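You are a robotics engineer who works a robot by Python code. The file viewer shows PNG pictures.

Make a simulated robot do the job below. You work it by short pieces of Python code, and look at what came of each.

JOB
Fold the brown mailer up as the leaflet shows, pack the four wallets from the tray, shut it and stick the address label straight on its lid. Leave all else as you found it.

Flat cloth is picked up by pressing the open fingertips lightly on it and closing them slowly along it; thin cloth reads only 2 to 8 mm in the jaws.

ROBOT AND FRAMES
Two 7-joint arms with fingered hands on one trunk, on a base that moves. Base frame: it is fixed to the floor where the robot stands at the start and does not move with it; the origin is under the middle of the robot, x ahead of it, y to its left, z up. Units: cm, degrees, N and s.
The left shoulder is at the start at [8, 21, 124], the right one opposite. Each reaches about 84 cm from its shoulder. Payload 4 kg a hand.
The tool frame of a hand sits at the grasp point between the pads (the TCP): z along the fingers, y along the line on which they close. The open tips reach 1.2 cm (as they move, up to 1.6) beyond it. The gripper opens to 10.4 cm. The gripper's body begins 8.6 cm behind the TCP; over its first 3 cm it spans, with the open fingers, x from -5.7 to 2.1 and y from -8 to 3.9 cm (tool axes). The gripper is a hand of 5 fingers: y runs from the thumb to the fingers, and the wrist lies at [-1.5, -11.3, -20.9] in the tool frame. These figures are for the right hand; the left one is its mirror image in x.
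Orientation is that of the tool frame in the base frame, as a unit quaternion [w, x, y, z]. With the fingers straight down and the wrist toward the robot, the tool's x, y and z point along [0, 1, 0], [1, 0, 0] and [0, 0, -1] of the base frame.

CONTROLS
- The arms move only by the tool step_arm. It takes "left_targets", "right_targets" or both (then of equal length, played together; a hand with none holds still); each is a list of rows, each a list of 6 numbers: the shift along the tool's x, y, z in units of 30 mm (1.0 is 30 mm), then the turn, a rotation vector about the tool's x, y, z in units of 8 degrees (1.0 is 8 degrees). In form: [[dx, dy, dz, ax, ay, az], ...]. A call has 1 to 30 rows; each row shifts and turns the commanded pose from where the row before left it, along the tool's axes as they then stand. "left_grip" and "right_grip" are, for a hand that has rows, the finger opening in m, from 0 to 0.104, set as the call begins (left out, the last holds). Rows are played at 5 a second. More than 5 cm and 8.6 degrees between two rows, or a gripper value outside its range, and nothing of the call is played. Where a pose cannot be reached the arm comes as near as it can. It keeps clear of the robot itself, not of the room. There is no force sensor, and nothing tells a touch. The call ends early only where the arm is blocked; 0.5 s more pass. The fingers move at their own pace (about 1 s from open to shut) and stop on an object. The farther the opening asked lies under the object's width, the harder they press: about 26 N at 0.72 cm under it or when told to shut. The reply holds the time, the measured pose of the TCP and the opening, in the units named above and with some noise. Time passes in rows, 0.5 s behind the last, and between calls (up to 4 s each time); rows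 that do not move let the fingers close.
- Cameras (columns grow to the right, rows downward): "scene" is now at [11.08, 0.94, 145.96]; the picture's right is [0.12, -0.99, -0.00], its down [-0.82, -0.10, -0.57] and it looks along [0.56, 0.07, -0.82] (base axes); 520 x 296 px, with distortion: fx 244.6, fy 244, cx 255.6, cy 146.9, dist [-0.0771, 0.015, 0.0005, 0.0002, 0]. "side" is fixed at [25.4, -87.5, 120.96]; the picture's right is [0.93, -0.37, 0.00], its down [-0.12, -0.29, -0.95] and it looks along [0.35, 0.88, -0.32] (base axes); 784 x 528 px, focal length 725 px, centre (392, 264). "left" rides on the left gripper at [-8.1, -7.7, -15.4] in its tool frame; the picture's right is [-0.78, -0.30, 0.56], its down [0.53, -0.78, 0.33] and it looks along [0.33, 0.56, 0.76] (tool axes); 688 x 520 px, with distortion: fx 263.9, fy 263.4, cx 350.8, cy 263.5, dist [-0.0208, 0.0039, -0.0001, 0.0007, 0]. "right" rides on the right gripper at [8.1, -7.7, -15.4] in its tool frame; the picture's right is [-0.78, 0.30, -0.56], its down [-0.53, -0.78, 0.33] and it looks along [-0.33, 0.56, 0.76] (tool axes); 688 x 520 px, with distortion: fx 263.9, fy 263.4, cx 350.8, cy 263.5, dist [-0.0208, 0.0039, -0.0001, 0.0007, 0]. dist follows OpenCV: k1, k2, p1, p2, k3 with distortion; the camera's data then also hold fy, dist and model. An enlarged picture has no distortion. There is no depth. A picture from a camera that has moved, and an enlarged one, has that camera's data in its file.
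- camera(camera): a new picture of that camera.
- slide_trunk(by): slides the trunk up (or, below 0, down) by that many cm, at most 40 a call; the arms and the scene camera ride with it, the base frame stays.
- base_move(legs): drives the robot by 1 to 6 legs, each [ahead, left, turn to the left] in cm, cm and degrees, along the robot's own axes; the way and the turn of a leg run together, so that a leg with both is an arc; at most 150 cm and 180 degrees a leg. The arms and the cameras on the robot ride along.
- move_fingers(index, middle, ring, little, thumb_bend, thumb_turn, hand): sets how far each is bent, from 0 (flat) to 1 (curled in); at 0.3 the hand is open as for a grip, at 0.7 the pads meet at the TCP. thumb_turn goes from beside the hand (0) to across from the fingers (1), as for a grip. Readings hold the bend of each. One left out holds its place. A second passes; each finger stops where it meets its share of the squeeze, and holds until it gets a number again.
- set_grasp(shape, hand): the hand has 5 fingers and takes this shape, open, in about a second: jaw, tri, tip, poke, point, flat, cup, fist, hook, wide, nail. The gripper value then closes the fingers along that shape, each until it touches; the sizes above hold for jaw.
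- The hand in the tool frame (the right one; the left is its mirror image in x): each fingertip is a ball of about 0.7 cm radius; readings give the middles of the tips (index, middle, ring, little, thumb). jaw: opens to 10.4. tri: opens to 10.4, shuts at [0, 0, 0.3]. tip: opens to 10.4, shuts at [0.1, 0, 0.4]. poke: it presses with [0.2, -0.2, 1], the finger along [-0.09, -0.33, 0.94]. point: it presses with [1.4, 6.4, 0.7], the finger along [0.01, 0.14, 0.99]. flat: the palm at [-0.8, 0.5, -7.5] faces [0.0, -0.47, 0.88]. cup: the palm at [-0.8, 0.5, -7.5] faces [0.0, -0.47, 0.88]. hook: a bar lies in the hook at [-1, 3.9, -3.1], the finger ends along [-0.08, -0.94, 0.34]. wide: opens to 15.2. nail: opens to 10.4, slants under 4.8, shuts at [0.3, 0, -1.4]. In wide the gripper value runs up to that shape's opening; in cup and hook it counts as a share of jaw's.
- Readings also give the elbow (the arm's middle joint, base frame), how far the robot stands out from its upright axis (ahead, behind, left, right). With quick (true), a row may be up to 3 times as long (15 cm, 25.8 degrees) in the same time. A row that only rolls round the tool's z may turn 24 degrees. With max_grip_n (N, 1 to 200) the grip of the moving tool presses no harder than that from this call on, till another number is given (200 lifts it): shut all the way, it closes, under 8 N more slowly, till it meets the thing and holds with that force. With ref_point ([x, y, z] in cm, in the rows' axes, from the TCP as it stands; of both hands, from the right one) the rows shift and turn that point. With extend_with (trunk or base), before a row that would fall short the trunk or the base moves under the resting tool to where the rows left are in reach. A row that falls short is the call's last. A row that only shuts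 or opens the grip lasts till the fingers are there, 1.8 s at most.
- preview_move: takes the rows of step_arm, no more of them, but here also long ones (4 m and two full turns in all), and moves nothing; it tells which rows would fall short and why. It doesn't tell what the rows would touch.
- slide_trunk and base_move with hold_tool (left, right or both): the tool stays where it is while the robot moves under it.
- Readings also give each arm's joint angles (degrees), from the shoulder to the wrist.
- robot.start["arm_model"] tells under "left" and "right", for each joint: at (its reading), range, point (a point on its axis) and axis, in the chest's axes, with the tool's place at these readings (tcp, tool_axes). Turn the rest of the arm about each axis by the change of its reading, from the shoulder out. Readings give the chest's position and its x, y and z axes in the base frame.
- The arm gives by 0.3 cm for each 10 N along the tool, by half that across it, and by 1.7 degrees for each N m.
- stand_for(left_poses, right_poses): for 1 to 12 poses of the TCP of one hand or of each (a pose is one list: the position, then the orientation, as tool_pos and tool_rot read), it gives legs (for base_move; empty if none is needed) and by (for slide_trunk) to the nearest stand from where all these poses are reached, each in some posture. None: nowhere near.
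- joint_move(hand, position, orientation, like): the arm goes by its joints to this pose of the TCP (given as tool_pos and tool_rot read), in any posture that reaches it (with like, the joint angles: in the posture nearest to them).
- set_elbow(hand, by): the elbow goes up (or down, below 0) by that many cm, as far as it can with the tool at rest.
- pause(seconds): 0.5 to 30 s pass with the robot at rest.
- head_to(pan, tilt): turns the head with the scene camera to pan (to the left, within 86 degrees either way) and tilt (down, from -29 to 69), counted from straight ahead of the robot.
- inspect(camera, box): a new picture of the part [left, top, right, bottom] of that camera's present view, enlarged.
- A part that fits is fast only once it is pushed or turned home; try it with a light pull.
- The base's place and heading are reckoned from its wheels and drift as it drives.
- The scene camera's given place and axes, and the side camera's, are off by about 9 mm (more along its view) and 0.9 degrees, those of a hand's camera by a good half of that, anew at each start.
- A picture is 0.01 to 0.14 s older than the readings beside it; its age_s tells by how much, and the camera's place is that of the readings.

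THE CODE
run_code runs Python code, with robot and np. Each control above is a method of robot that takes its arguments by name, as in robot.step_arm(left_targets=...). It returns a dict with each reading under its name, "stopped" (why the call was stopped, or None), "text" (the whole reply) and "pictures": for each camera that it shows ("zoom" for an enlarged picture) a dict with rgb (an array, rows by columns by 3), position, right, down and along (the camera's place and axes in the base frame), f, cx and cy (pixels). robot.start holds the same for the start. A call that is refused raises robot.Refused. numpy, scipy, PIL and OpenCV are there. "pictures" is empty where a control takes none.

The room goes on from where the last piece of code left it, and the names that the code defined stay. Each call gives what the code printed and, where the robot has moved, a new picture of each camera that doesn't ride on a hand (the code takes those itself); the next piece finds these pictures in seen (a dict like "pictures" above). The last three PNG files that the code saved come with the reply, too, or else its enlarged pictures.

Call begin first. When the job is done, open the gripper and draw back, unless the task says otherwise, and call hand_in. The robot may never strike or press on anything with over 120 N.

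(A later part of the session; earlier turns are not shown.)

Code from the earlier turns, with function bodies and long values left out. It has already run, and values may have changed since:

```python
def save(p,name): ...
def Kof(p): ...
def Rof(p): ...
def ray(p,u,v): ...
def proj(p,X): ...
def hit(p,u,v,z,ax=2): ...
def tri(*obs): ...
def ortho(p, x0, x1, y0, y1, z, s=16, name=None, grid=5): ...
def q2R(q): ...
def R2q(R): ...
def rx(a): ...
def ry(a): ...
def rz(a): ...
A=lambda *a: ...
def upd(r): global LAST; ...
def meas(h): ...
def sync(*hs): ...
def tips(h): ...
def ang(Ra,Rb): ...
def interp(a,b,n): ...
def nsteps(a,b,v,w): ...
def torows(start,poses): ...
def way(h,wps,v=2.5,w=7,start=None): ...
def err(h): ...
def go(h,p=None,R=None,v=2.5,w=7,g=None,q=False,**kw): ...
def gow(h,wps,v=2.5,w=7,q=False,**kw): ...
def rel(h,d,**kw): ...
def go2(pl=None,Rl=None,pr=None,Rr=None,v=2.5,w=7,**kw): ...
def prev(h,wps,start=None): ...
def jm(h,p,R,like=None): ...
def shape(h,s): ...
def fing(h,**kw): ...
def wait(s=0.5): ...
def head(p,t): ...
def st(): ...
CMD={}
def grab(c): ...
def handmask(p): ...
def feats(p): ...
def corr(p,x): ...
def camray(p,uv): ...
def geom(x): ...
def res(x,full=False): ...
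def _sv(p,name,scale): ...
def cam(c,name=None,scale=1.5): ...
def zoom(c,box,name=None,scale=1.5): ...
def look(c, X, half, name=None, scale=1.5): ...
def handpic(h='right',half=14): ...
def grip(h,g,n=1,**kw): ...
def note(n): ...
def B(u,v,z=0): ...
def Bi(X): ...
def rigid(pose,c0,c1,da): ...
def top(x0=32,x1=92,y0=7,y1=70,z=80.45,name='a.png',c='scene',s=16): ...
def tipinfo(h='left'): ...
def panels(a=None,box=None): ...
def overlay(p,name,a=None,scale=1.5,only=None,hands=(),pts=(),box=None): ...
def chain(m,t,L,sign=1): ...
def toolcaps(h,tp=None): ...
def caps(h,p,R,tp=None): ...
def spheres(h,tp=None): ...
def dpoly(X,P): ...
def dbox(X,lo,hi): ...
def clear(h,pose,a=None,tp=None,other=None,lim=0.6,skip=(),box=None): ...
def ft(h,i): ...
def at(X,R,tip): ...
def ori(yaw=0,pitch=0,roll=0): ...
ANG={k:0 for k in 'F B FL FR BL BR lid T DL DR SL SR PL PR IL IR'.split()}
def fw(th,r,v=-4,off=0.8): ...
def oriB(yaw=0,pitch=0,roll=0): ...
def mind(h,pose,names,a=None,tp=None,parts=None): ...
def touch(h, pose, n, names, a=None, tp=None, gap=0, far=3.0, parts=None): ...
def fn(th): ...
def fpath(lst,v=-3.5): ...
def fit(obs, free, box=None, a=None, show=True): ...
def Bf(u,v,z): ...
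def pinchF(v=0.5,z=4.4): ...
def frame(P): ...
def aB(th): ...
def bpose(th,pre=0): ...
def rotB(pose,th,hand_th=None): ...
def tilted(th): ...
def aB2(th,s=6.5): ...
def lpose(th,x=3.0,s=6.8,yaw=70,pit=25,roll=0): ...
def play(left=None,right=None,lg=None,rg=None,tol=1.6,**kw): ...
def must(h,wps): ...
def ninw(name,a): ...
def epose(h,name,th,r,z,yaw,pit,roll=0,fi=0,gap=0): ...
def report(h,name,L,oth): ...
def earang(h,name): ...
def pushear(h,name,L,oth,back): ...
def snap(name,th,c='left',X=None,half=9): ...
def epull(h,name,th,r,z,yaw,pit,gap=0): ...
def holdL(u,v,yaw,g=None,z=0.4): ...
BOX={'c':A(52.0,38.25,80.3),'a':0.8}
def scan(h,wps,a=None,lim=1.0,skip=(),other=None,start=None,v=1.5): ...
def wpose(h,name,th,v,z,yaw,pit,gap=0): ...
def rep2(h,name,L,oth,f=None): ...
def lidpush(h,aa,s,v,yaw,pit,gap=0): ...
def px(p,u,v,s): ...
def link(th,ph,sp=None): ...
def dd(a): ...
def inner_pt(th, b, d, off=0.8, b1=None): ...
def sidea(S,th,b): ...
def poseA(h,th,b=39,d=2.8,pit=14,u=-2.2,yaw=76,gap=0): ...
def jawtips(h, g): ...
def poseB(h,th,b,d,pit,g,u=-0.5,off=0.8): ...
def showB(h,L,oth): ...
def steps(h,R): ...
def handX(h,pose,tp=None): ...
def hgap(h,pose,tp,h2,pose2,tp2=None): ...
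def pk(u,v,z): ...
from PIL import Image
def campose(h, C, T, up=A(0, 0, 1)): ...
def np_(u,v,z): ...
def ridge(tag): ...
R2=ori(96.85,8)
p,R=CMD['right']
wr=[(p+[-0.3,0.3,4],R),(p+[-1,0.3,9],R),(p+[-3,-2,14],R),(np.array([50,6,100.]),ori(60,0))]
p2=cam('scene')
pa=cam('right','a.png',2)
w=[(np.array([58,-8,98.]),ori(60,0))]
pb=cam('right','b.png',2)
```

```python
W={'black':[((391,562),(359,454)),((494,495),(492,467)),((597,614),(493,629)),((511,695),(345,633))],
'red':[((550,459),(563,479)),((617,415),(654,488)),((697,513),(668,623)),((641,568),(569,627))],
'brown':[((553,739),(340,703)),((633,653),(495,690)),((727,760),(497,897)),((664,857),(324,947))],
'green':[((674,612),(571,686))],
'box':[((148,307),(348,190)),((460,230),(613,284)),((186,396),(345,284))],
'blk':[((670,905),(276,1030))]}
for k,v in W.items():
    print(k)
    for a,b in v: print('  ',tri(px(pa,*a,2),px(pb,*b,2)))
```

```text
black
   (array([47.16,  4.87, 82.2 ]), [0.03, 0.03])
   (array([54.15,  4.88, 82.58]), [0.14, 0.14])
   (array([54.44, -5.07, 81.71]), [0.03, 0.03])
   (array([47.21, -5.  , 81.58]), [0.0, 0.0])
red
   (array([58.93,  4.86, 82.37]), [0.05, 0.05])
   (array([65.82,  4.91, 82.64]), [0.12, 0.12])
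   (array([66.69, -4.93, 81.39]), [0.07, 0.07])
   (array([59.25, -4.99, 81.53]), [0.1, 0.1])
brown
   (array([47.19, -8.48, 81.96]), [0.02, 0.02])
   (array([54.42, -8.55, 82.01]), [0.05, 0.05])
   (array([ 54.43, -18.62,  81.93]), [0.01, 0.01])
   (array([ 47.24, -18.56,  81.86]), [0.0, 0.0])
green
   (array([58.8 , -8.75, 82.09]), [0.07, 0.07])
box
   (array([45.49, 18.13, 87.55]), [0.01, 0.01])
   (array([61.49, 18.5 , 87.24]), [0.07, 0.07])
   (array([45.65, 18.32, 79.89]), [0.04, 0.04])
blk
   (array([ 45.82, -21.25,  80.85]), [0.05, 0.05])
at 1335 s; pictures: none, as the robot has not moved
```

```python
bx,aa=fit([(pa,'SR',1,148,307,2),(pb,'SR',1,348,190,2),(pa,'SR',2,460,230,2),(pb,'SR',2,613,284,2),(pb,'base',[i for i,x in enumerate(panels(ANG,BOX)['base']) if Bi(x)[0]>0 and Bi(x)[1]>0][0],557,143,2)][:4],['x','y','a'])
print(np.array([Bi(x) for x in panels(ANG,BOX)['SR']]))
WC={'black':(50.78,-0.05),'red':(62.55,-0.05),'brown':(50.82,-13.55),'green':(62.5,-13.65)}
R0=ori(0)
w=[(np.array([52,-2,95.]),ori(15)),(np.array([50.78,0.3,87.]),R0)]
must('right',w); 
play(right=way('right',w),rg=8.7)
print(np.array(LAST['right_fingertips']),LAST['right_grip_width'])
pc=cam('right','a.png',2)
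print([hit(pc,*(np.array(q)/2),81.95) if False else 0 for q in []])
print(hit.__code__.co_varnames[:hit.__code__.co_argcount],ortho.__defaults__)
```

```text
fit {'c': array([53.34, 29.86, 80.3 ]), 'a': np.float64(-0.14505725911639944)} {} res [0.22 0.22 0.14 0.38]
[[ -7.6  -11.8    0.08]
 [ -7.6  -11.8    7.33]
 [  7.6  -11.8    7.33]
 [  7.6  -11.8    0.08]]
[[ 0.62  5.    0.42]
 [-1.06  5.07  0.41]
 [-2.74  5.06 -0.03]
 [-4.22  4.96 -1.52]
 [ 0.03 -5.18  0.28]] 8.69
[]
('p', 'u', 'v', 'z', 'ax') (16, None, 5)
at 1339 s; pictures: scene, side, a.png
```

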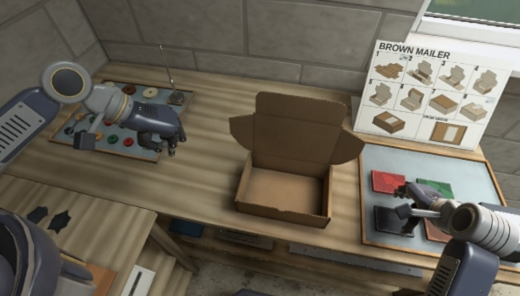

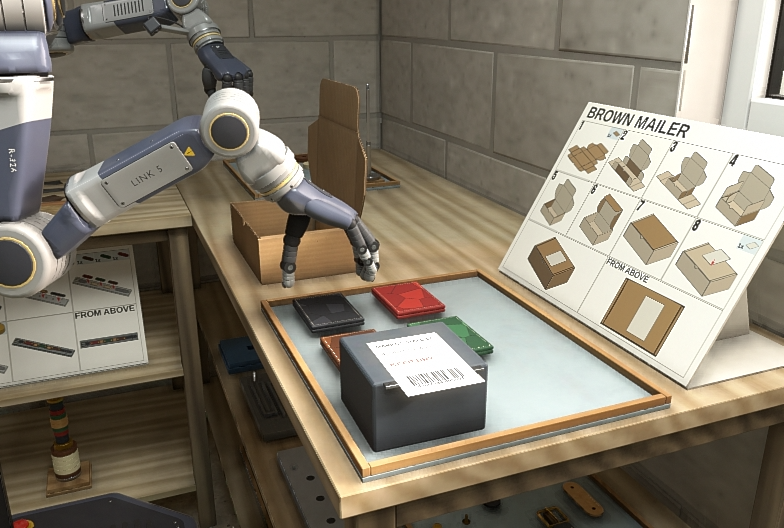

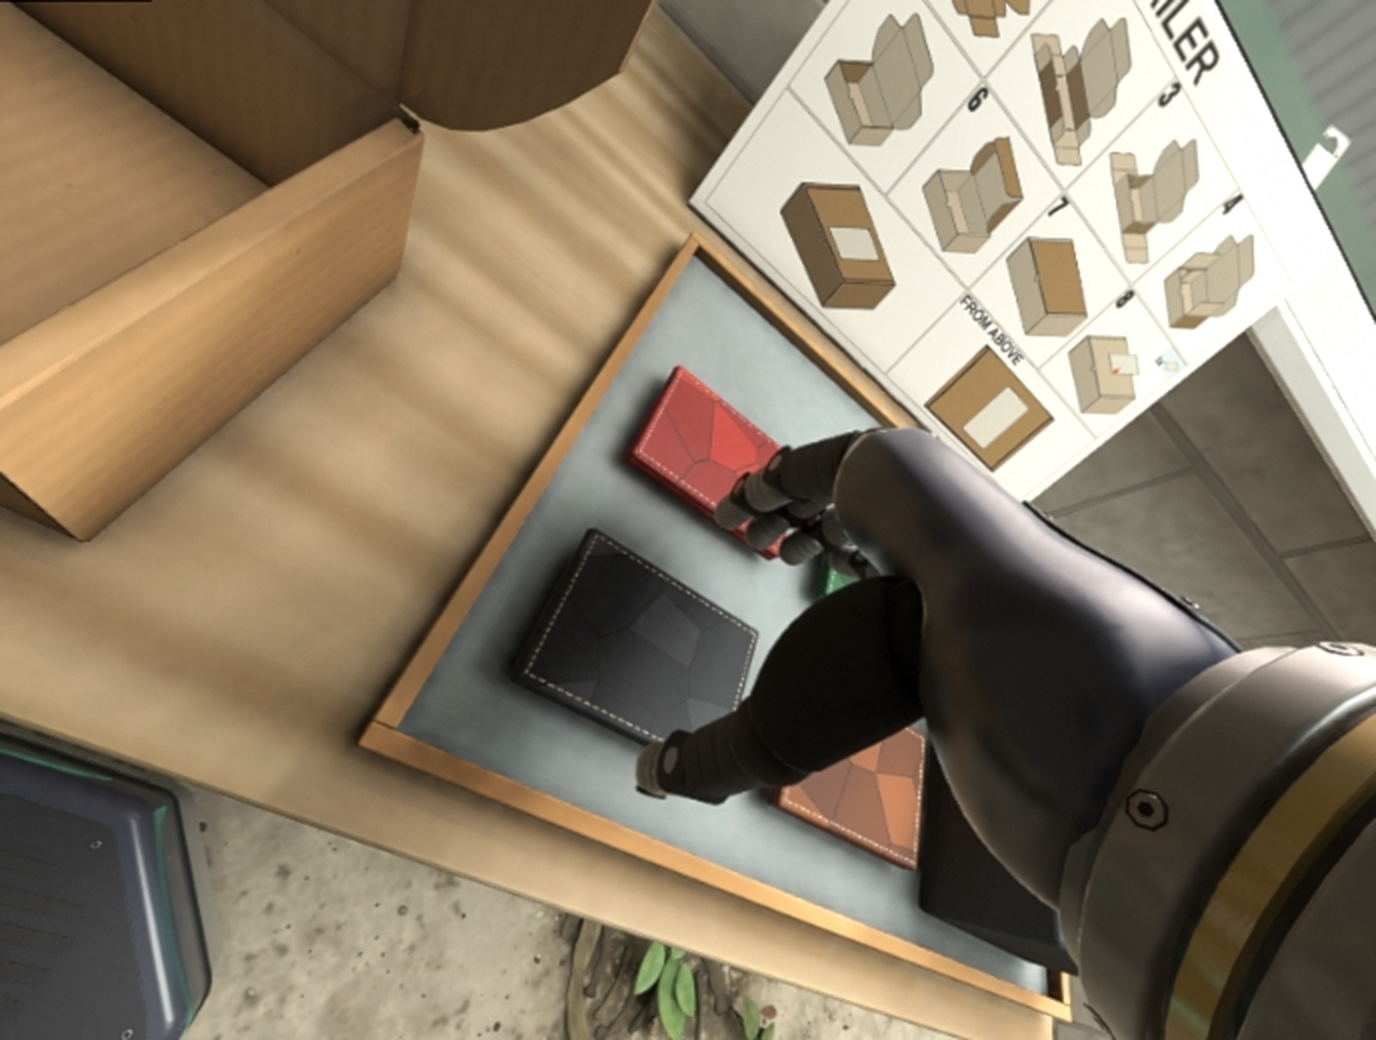

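```python
print(LAST['right_elbow'])
for a,b,c in [((391,562),(359,454),(515,679)),((494,495),(492,467),(594,529)),((597,614),(493,629),(759,628))]:
    print(tri(px(pa,*a,2),px(pb,*b,2),px(pc,*c,2)))
print(tri(px(pa,670,905,2),px(pb,276,1030,2),px(pc,920,910,2)))
print(tri(px(pa,186,396,2),px(pb,345,284,2),px(pc,84,543,2)))
BOX.update(bx)
go('right',np.array([50.85,0.3,83.0]),R0)
for z in (82.5,82.2,82.0):
    play(right=way('right',[(np.array([50.85,0.3,z]),R0)],v=0.3)); print(z,err('right'),tips('right')[[0,1,4]].round(2).tolist())
look('side',[50.8,0,81.5],9,'a.png',1.5)
```

```text
[14.78, 7.07, 92.56]
(array([47.12,  4.77, 82.46]), [0.06, 0.06, 0.04])
(array([54.09,  4.82, 82.73]), [0.13, 0.16, 0.03])
(array([54.32, -5.09, 82.37]), [0.21, 0.08, 0.21])
(array([ 45.8 , -21.15,  81.08]), [0.07, 0.05, 0.02])
(array([45.58, 18.11, 80.13]), [0.1, 0.06, 0.12])
right at [50.98  0.27 82.93] err [ 0.13 -0.03 -0.07] 0.27
82.5 (array([-0.01,  0.05, -0.01]), np.float64(0.27)) [[55.84, 0.98, 82.06], [55.91, -0.7, 82.08], [45.66, 0.37, 82.22]]
82.2 (array([ 0.07,  0.01, -0.07]), np.float64(0.27)) [[55.92, 0.94, 81.7], [55.99, -0.74, 81.72], [45.74, 0.33, 81.86]]
82.0 (array([ 0.04,  0.1 , -0.03]), np.float64(0.27)) [[55.89, 1.03, 81.54], [55.96, -0.65, 81.56], [45.71, 0.42, 81.7]]
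at 1342 s; pictures: scene, side, a.png
```

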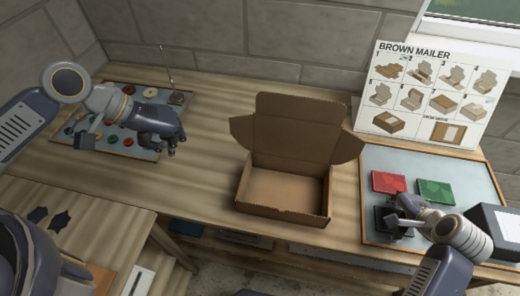

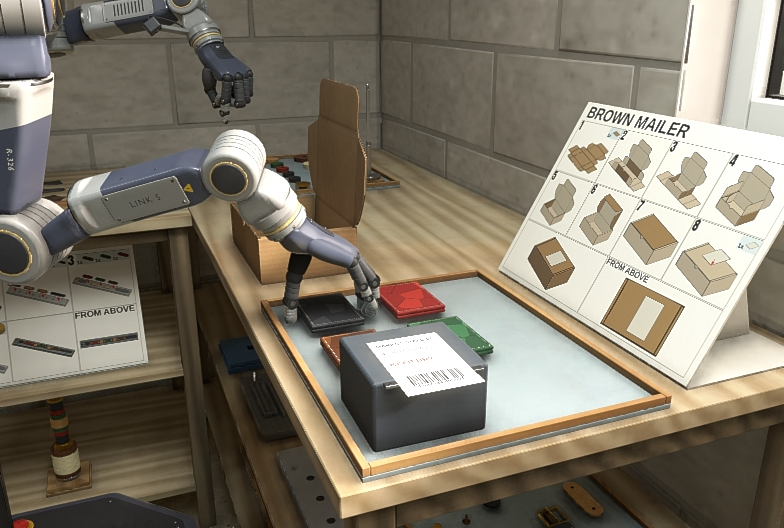

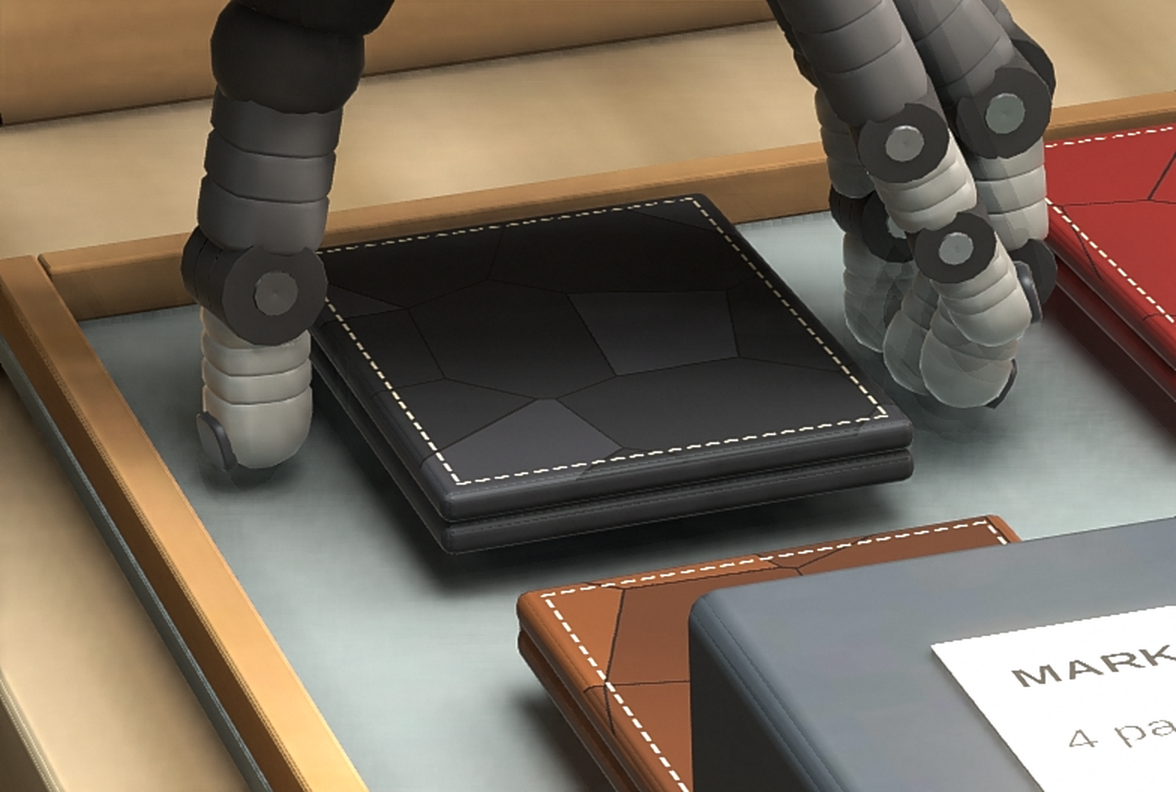

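```python
go('right',np.array([50.75,0.3,82.1]),R0)
grip('right',5.5,6,max_grip_n=12)
print(LAST['right_grip_width'],np.array(LAST['right_fingertips']).round(2).tolist())
a=look('side',[50.8,0,81.5],9)
gow('right',[(np.array([50.75,0.3,86]),R0)],v=0.8)
print(LAST['right_grip_width'])
b=look('side',[50.8,0,85.5],9)
Image.fromarray(np.vstack([a['rgb'],b['rgb']])).save('a.png')
```

```text
right at [50.75  0.23 82.13] err [ 0.   -0.07  0.03] 0.27
6.76 [[0.59, 4.06, 0.35], [-1.12, 4.06, 0.38], [-2.68, 4.06, 0.04], [-4.41, 3.68, -1.36], [0.11, -4.14, 0.32]]
right at [50.76  0.28 85.91] err [ 0.01 -0.02 -0.09] 0.27
6.76
at 1346 s; pictures: scene, side, a.png
```

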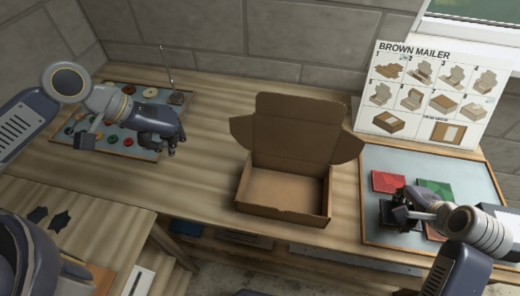

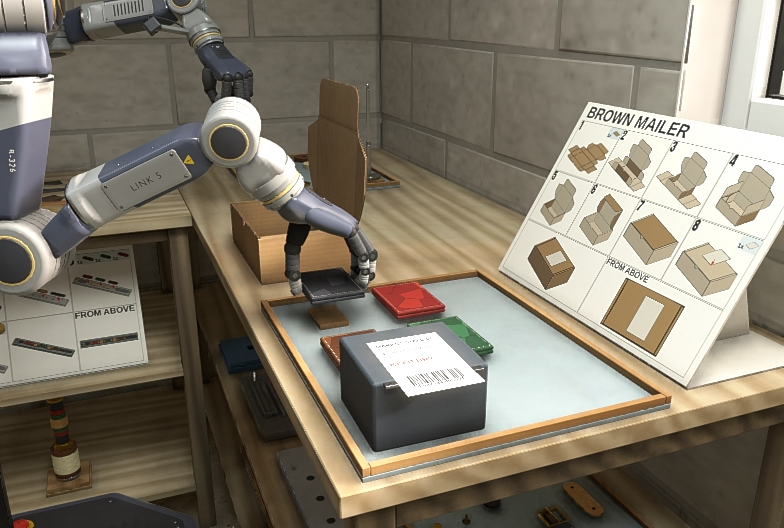

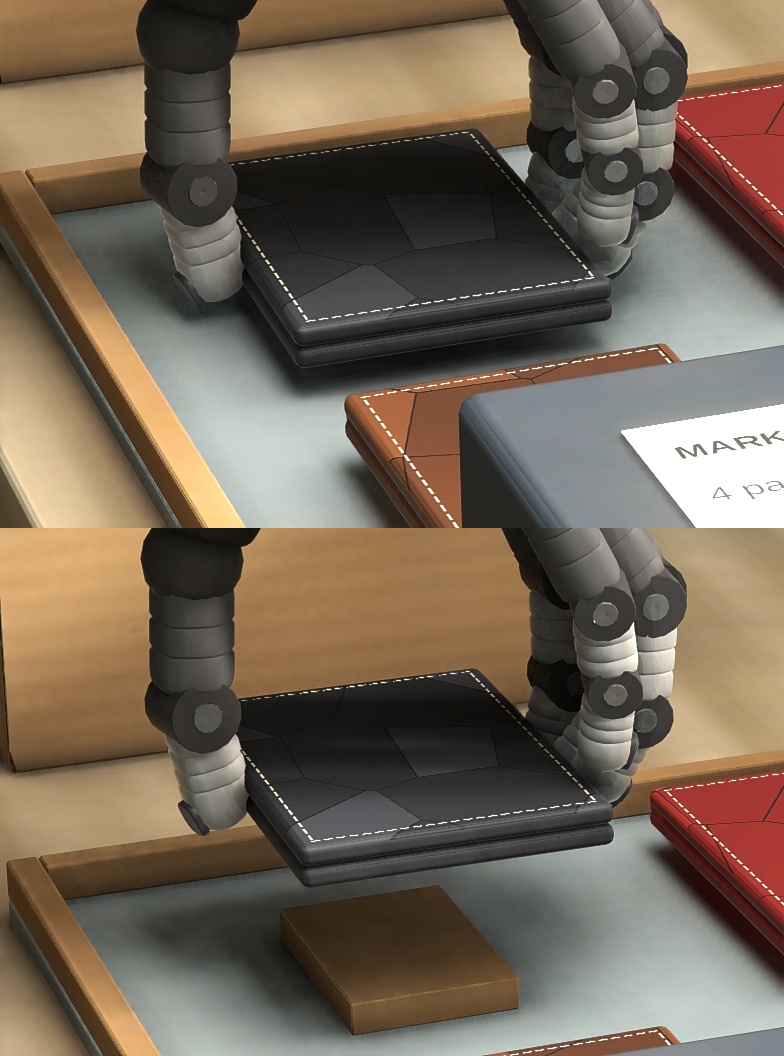

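```python
def place_path(zf,u=-0.3,v=0.3):
    p=CMD['right'][0]
    return [(np.array([p[0],p[1],92.5]),R0),(np.array([51.5,8,92.5]),R0),(B(u-1,v,12.2),oriB(0)),(B(u,v,7),oriB(0)),(B(u,v,zf+0.7),oriB(0))]
w=place_path(1.25)
scan('right',w,None,1.0); must('right',w)
gow('right',w,v=2.0)
print(LAST['right_elbow'],LAST['right_grip_width'])
cam('right','a.png',1.5)
```

```text
near ([-0.3, 0.3, 2.0], 'ix3/base:0.7 md3/base:0.7 th3/base:0.8 md3/table:0.9')
right at [53.06 30.33 82.25] err [0.02 0.17 0.  ] 0.34
[27.48, 3.22, 94.82] 6.76
at 1352 s; pictures: scene, side, a.png
```

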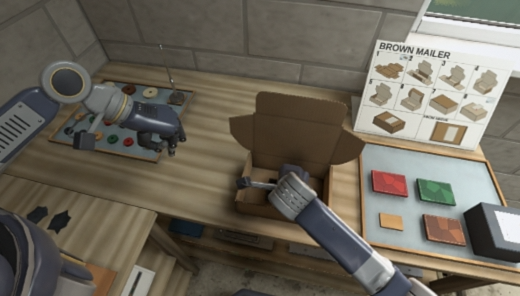

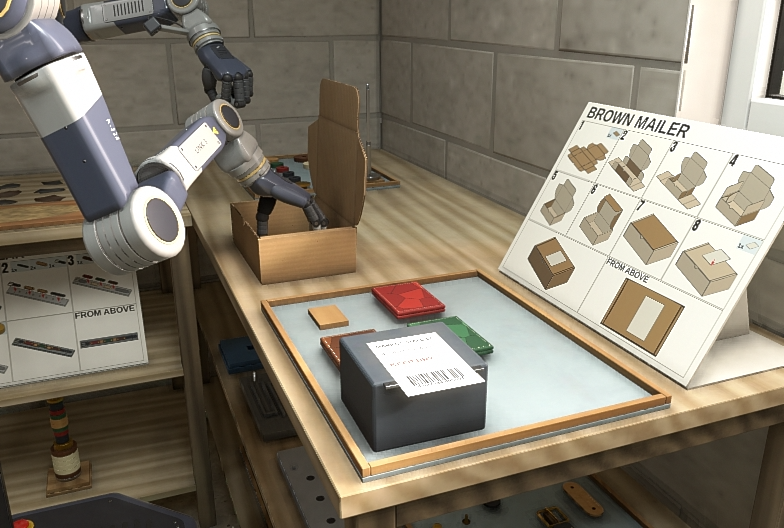

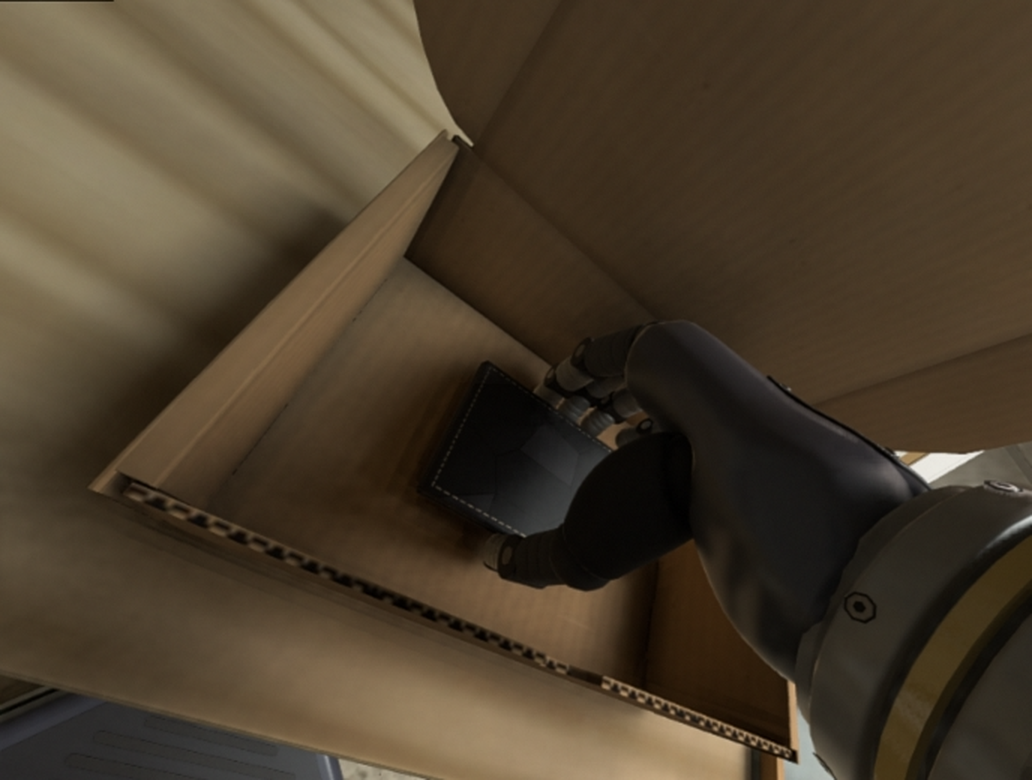

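```python
def release(zf,u=-0.3,v=0.3):
    play(right=way('right',[(B(u,v,zf),oriB(0))],v=0.25)); print('down',err('right'))
    grip('right',8.3,4)
    gow('right',[(B(u,v,7),oriB(0)),(B(u-1,v,12.2),oriB(0))],v=1.5)
release(1.25)
cam('right','a.png',1.5)
def over(k):
    x,y=WC[k]
    w=[(np.array([51.5,8,92.5]),R0),(np.array([x,y+0.35,92.5 if k!='brown' else 94]),R0)]
    must('right',w); play(right=way('right',w),rg=8.7)
over('red')
go('right',np.array([62.55,0.3,86.]),R0)
pd=cam('right','b.png',2); print(LAST['right_elbow'])
```

```text
down (array([ 0.07, -0.01,  0.09]), np.float64(0.21))
right at [52.03 30.04 92.54] err [-0.01 -0.12  0.04] 0.21
right at [62.6   0.36 86.01] err [0.05 0.06 0.01] 0.3
[23.15, -4.89, 96.31]
at 1362 s; pictures: scene, side, a.png, b.png
```

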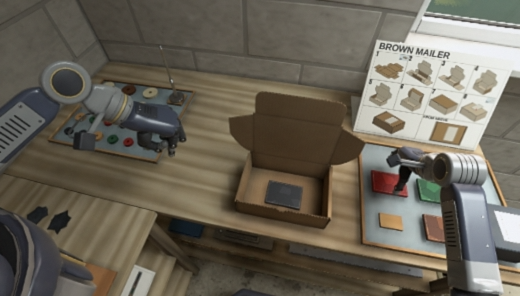

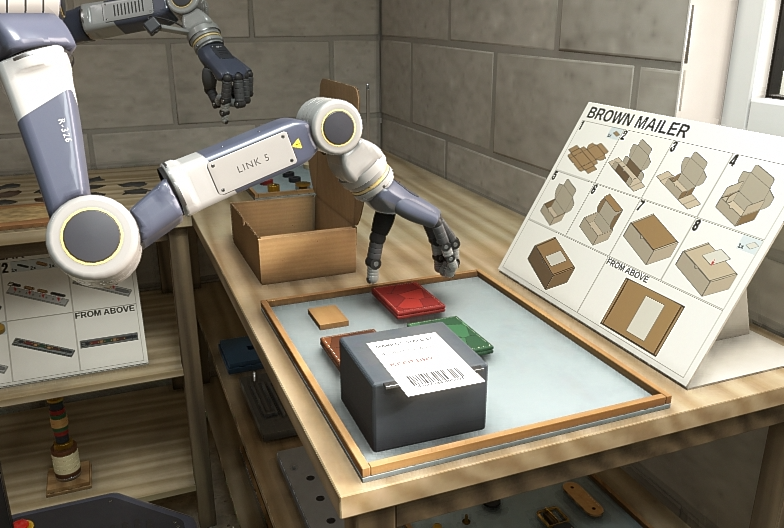

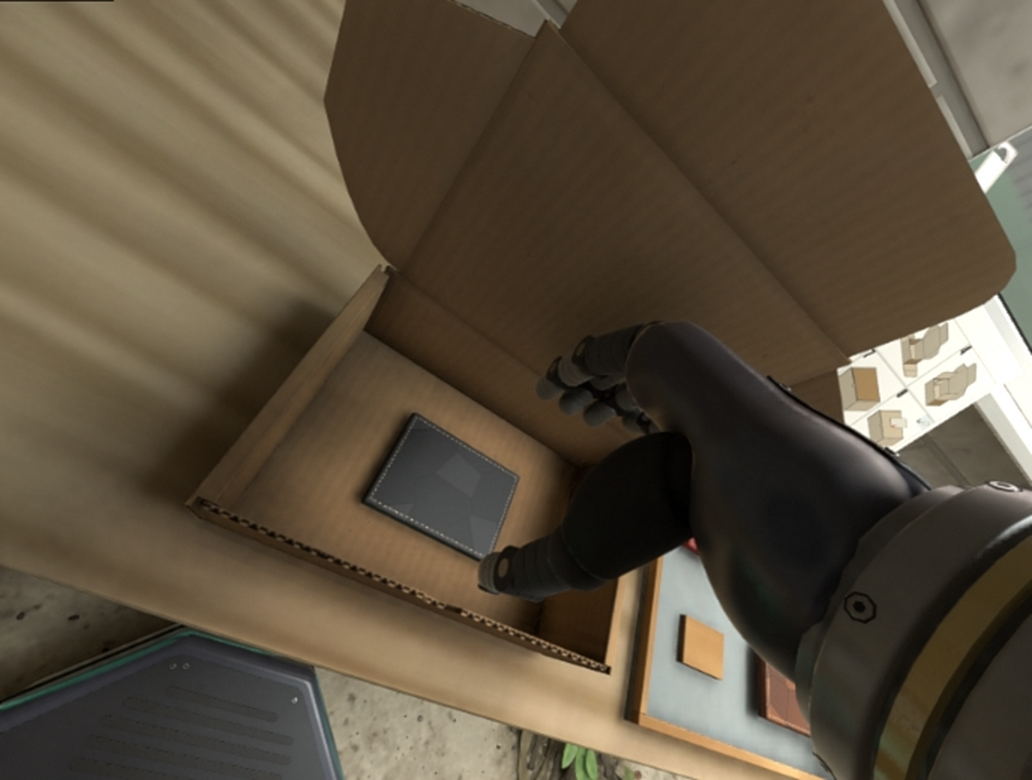

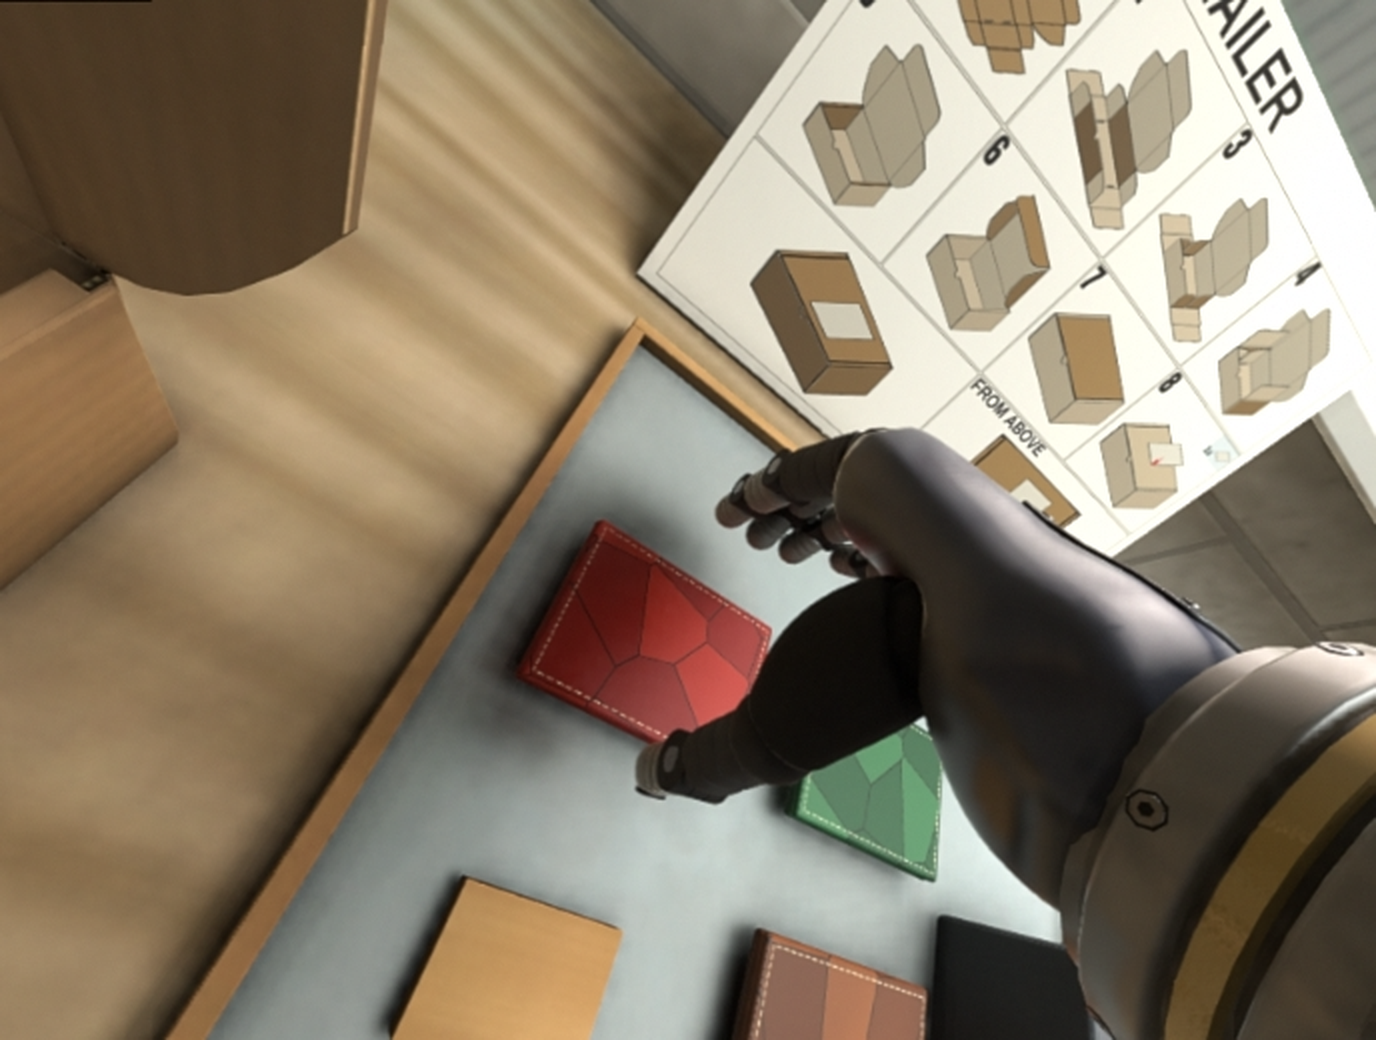

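```python
cs=[hit(pd,(u+.5)/2-.5,(v+.5)/2-.5,82.35) for u,v in [(522,672),(601,521),(773,628)]]; print(cs,(cs[0]+cs[2])/2)
cs=[hit(pc,(u+.5)/2-.5,(v+.5)/2-.5,82.35) for u,v in [(515,679),(594,529),(759,628)]]; print(cs,(cs[0]+cs[2])/2)
def pick(x,y,z=82.2):
    gow('right',[(np.array([x,y,83.5]),R0),(np.array([x,y,z]),R0)],v=0.8)
    grip('right',5.5,6,max_grip_n=12)
    print(LAST['right_grip_width'],np.array(LAST['right_fingertips']).round(2).tolist())
    gow('right',[(np.array([x,y,86]),R0)],v=0.8)
    print(LAST['right_grip_width'])
    look('side',[x,y,85],9,'a.png',1)
pick(62.45,0.3)
```

```text
[array([58.9 ,  4.85, 82.35]), array([65.89,  4.88, 82.35]), array([66.09, -5.19, 82.35])] [62.49 -0.17 82.35]
[array([47.12,  4.71, 82.35]), array([54.28,  4.72, 82.35]), array([54.58, -5.18, 82.35])] [50.85 -0.23 82.35]
right at [62.49  0.39 82.11] err [ 0.04  0.09 -0.09] 0.36
6.74 [[0.58, 4.11, 0.41], [-1.06, 4.08, 0.36], [-2.67, 4.11, 0.03], [-4.22, 3.78, -1.25], [0.04, -4.14, 0.28]]
right at [62.47  0.4  86.  ] err [0.02 0.1  0.  ] 0.33
6.75
at 1367 s; pictures: scene, side, a.png
```

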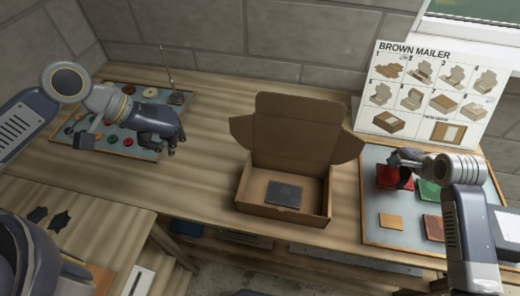

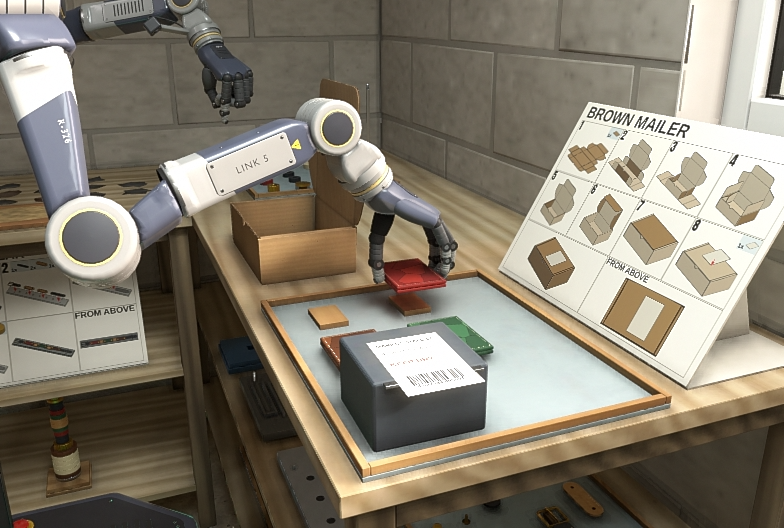

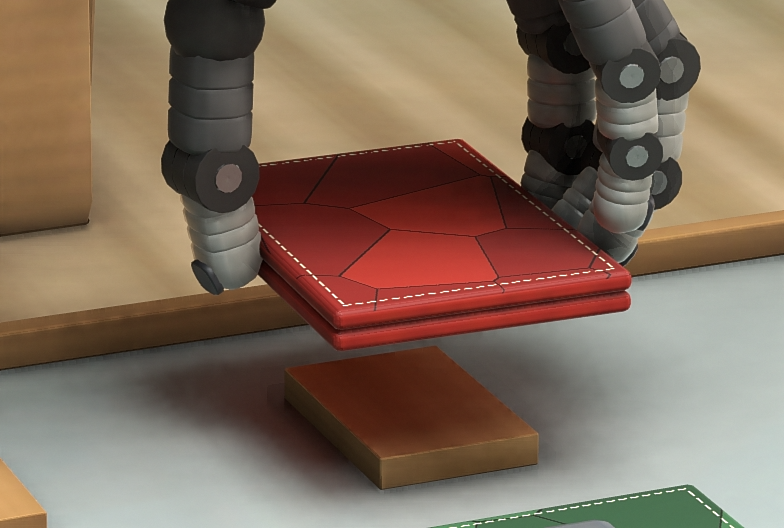

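```python
w=place_path(2.2)
scan('right',w,None,1.0); must('right',w)
gow('right',w,v=2.0)
print(LAST['right_grip_width'])
release(2.2)
cam('right','a.png',1.5)
over('green')
go('right',np.array([62.5,-13.3,88.]),R0)
pd=cam('right','b.png',2); print(LAST['right_elbow'])
```

```text
right at [53.01 30.37 83.22] err [-0.03  0.21  0.02] 0.45
6.71
down (array([-0.03,  0.09, -0.08]), np.float64(0.28))
right at [52.12 30.16 92.64] err [ 0.08 -0.    0.14] 0.31
right at [ 62.46 -13.11  87.91] err [-0.04  0.19 -0.09] 0.3
[23.08, -9.16, 99.05]
at 1384 s; pictures: scene, side, a.png, b.png
```

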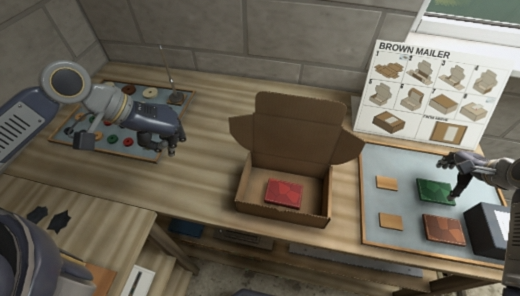

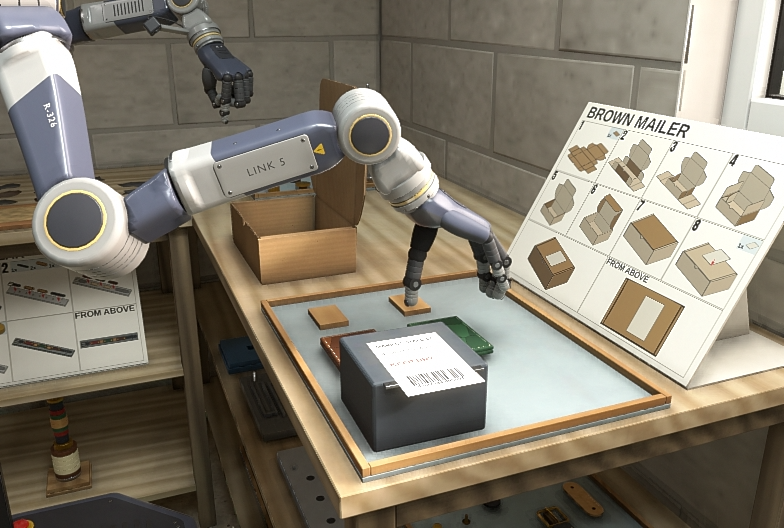

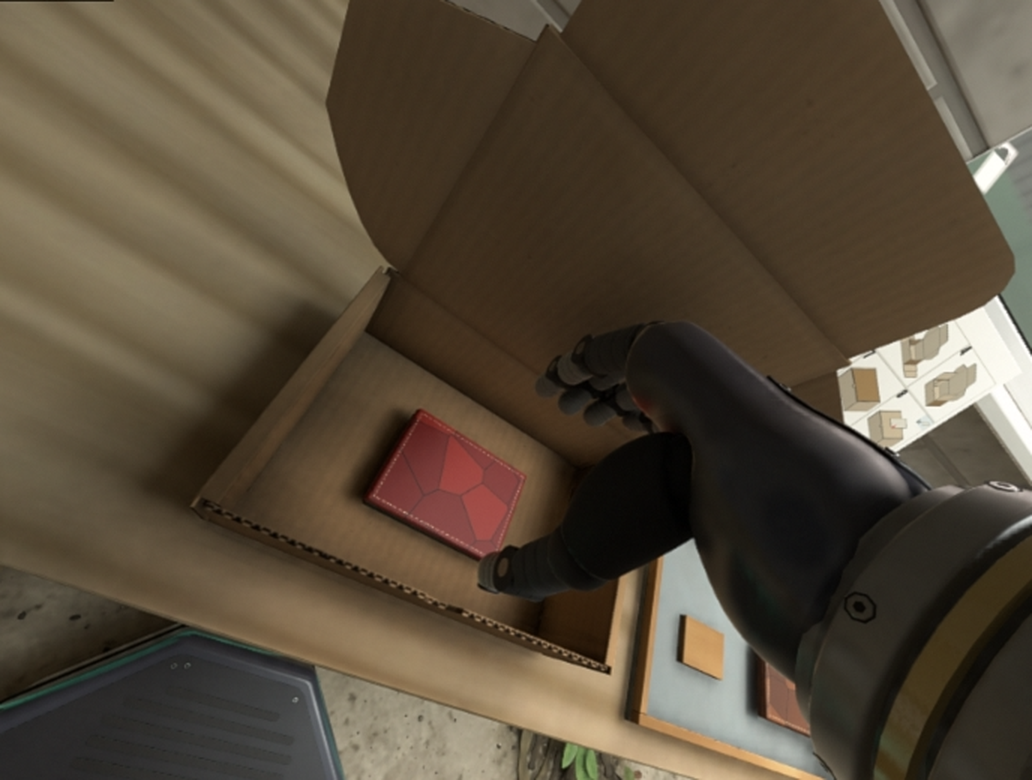

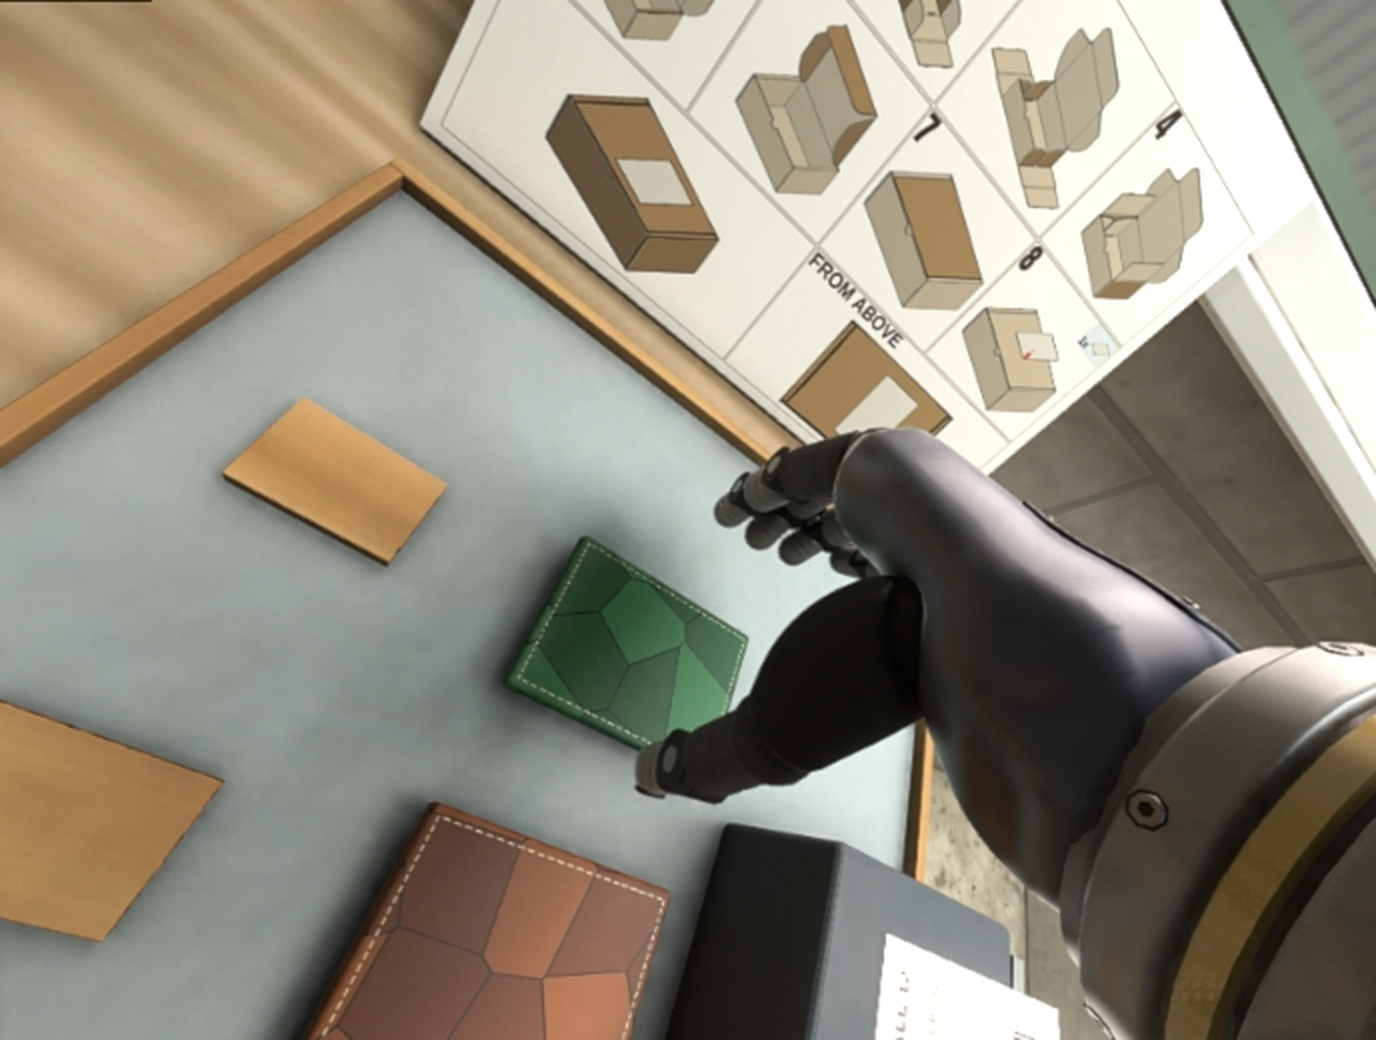

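```python
cs=[hit(pd,(u+.5)/2-.5,(v+.5)/2-.5,82.35) for u,v in [(509,682),(584,536),(749,638)]]; print(cs,(cs[0]+cs[2])/2)
print([hit(pd,(u+.5)/2-.5,(v+.5)/2-.5,82.35) for u,v in [(432,803),(671,890)]])
print([hit(pd,(u+.5)/2-.5,(v+.5)/2-.5,80.9) for u,v in [(725,825)]])
c=(cs[0]+cs[2])/2
pick(c[0]-0.05,c[1]+0.45)
```

```text
[array([58.69, -8.94, 82.35]), array([65.72, -8.83, 82.35]), array([ 65.78, -18.87,  82.35])] [ 62.24 -13.91  82.35]
[array([54.17, -8.57, 82.35]), array([ 54.3 , -18.59,  82.35])]
[array([ 57.47, -21.4 ,  80.9 ])]
right at [ 62.22 -13.33  82.04] err [ 0.03  0.13 -0.16] 0.3
6.74 [[0.58, 4.13, 0.4], [-1.02, 4.13, 0.38], [-2.75, 4.16, 0.03], [-4.34, 3.69, -1.26], [-0.01, -4.13, 0.28]]
right at [ 62.32 -13.37  85.85] err [ 0.13  0.09 -0.15] 0.26
6.74
at 1390 s; pictures: scene, side, a.png
```

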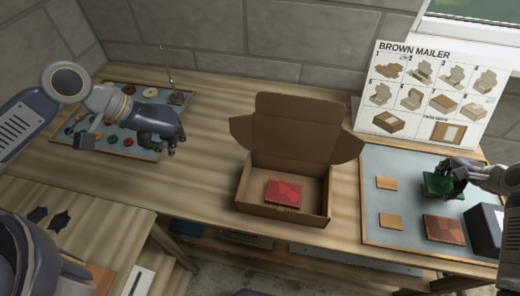

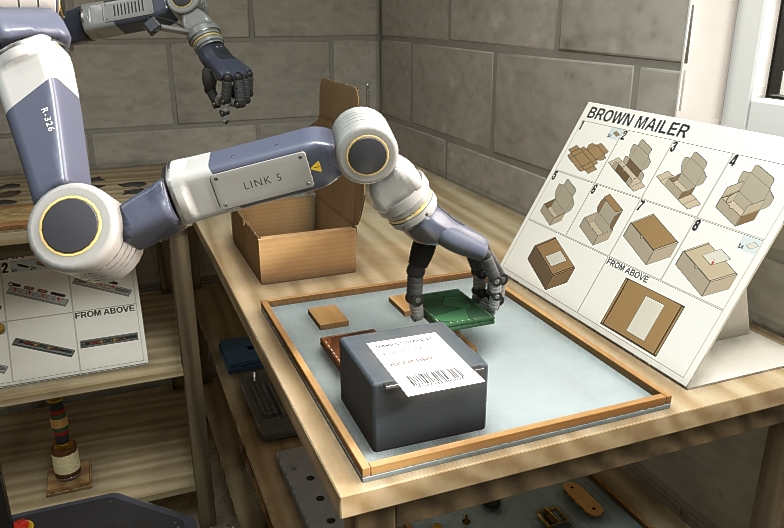

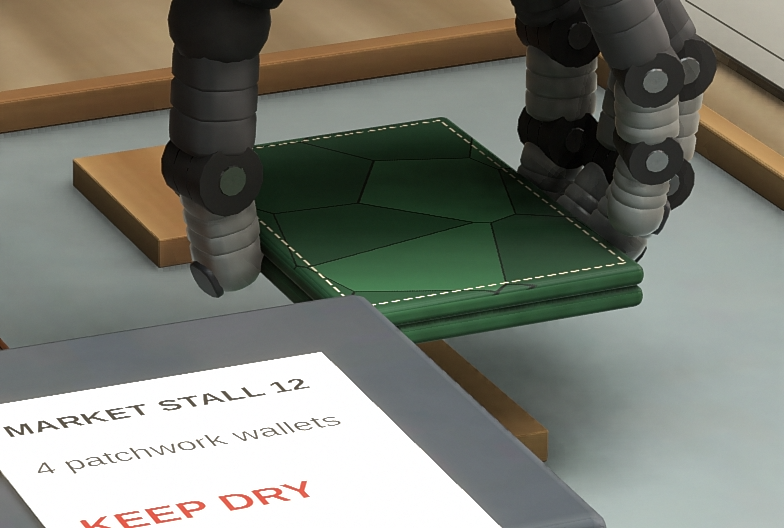

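```python
w=place_path(3.2)
scan('right',w,None,1.0); must('right',w)
gow('right',w,v=2.0)
print(LAST['right_grip_width'])
release(3.2)
cam('right','a.png',1.5)
over('brown')
go('right',np.array([50.75,-13.1,88.]),R0)
pd=cam('right','b.png',2); print(LAST['right_elbow'])
```

```text
right at [52.97 30.37 84.22] err [-0.07  0.21  0.02] 0.29
6.72
down (array([-0.18,  0.03,  0.07]), np.float64(0.4))
right at [52.06 30.31 92.65] err [0.02 0.15 0.15] 0.4
right at [ 50.73 -12.97  88.21] err [-0.02  0.13  0.21] 0.3
[15.26, -3.11, 94.71]
at 1407 s; pictures: scene, side, a.png, b.png
```

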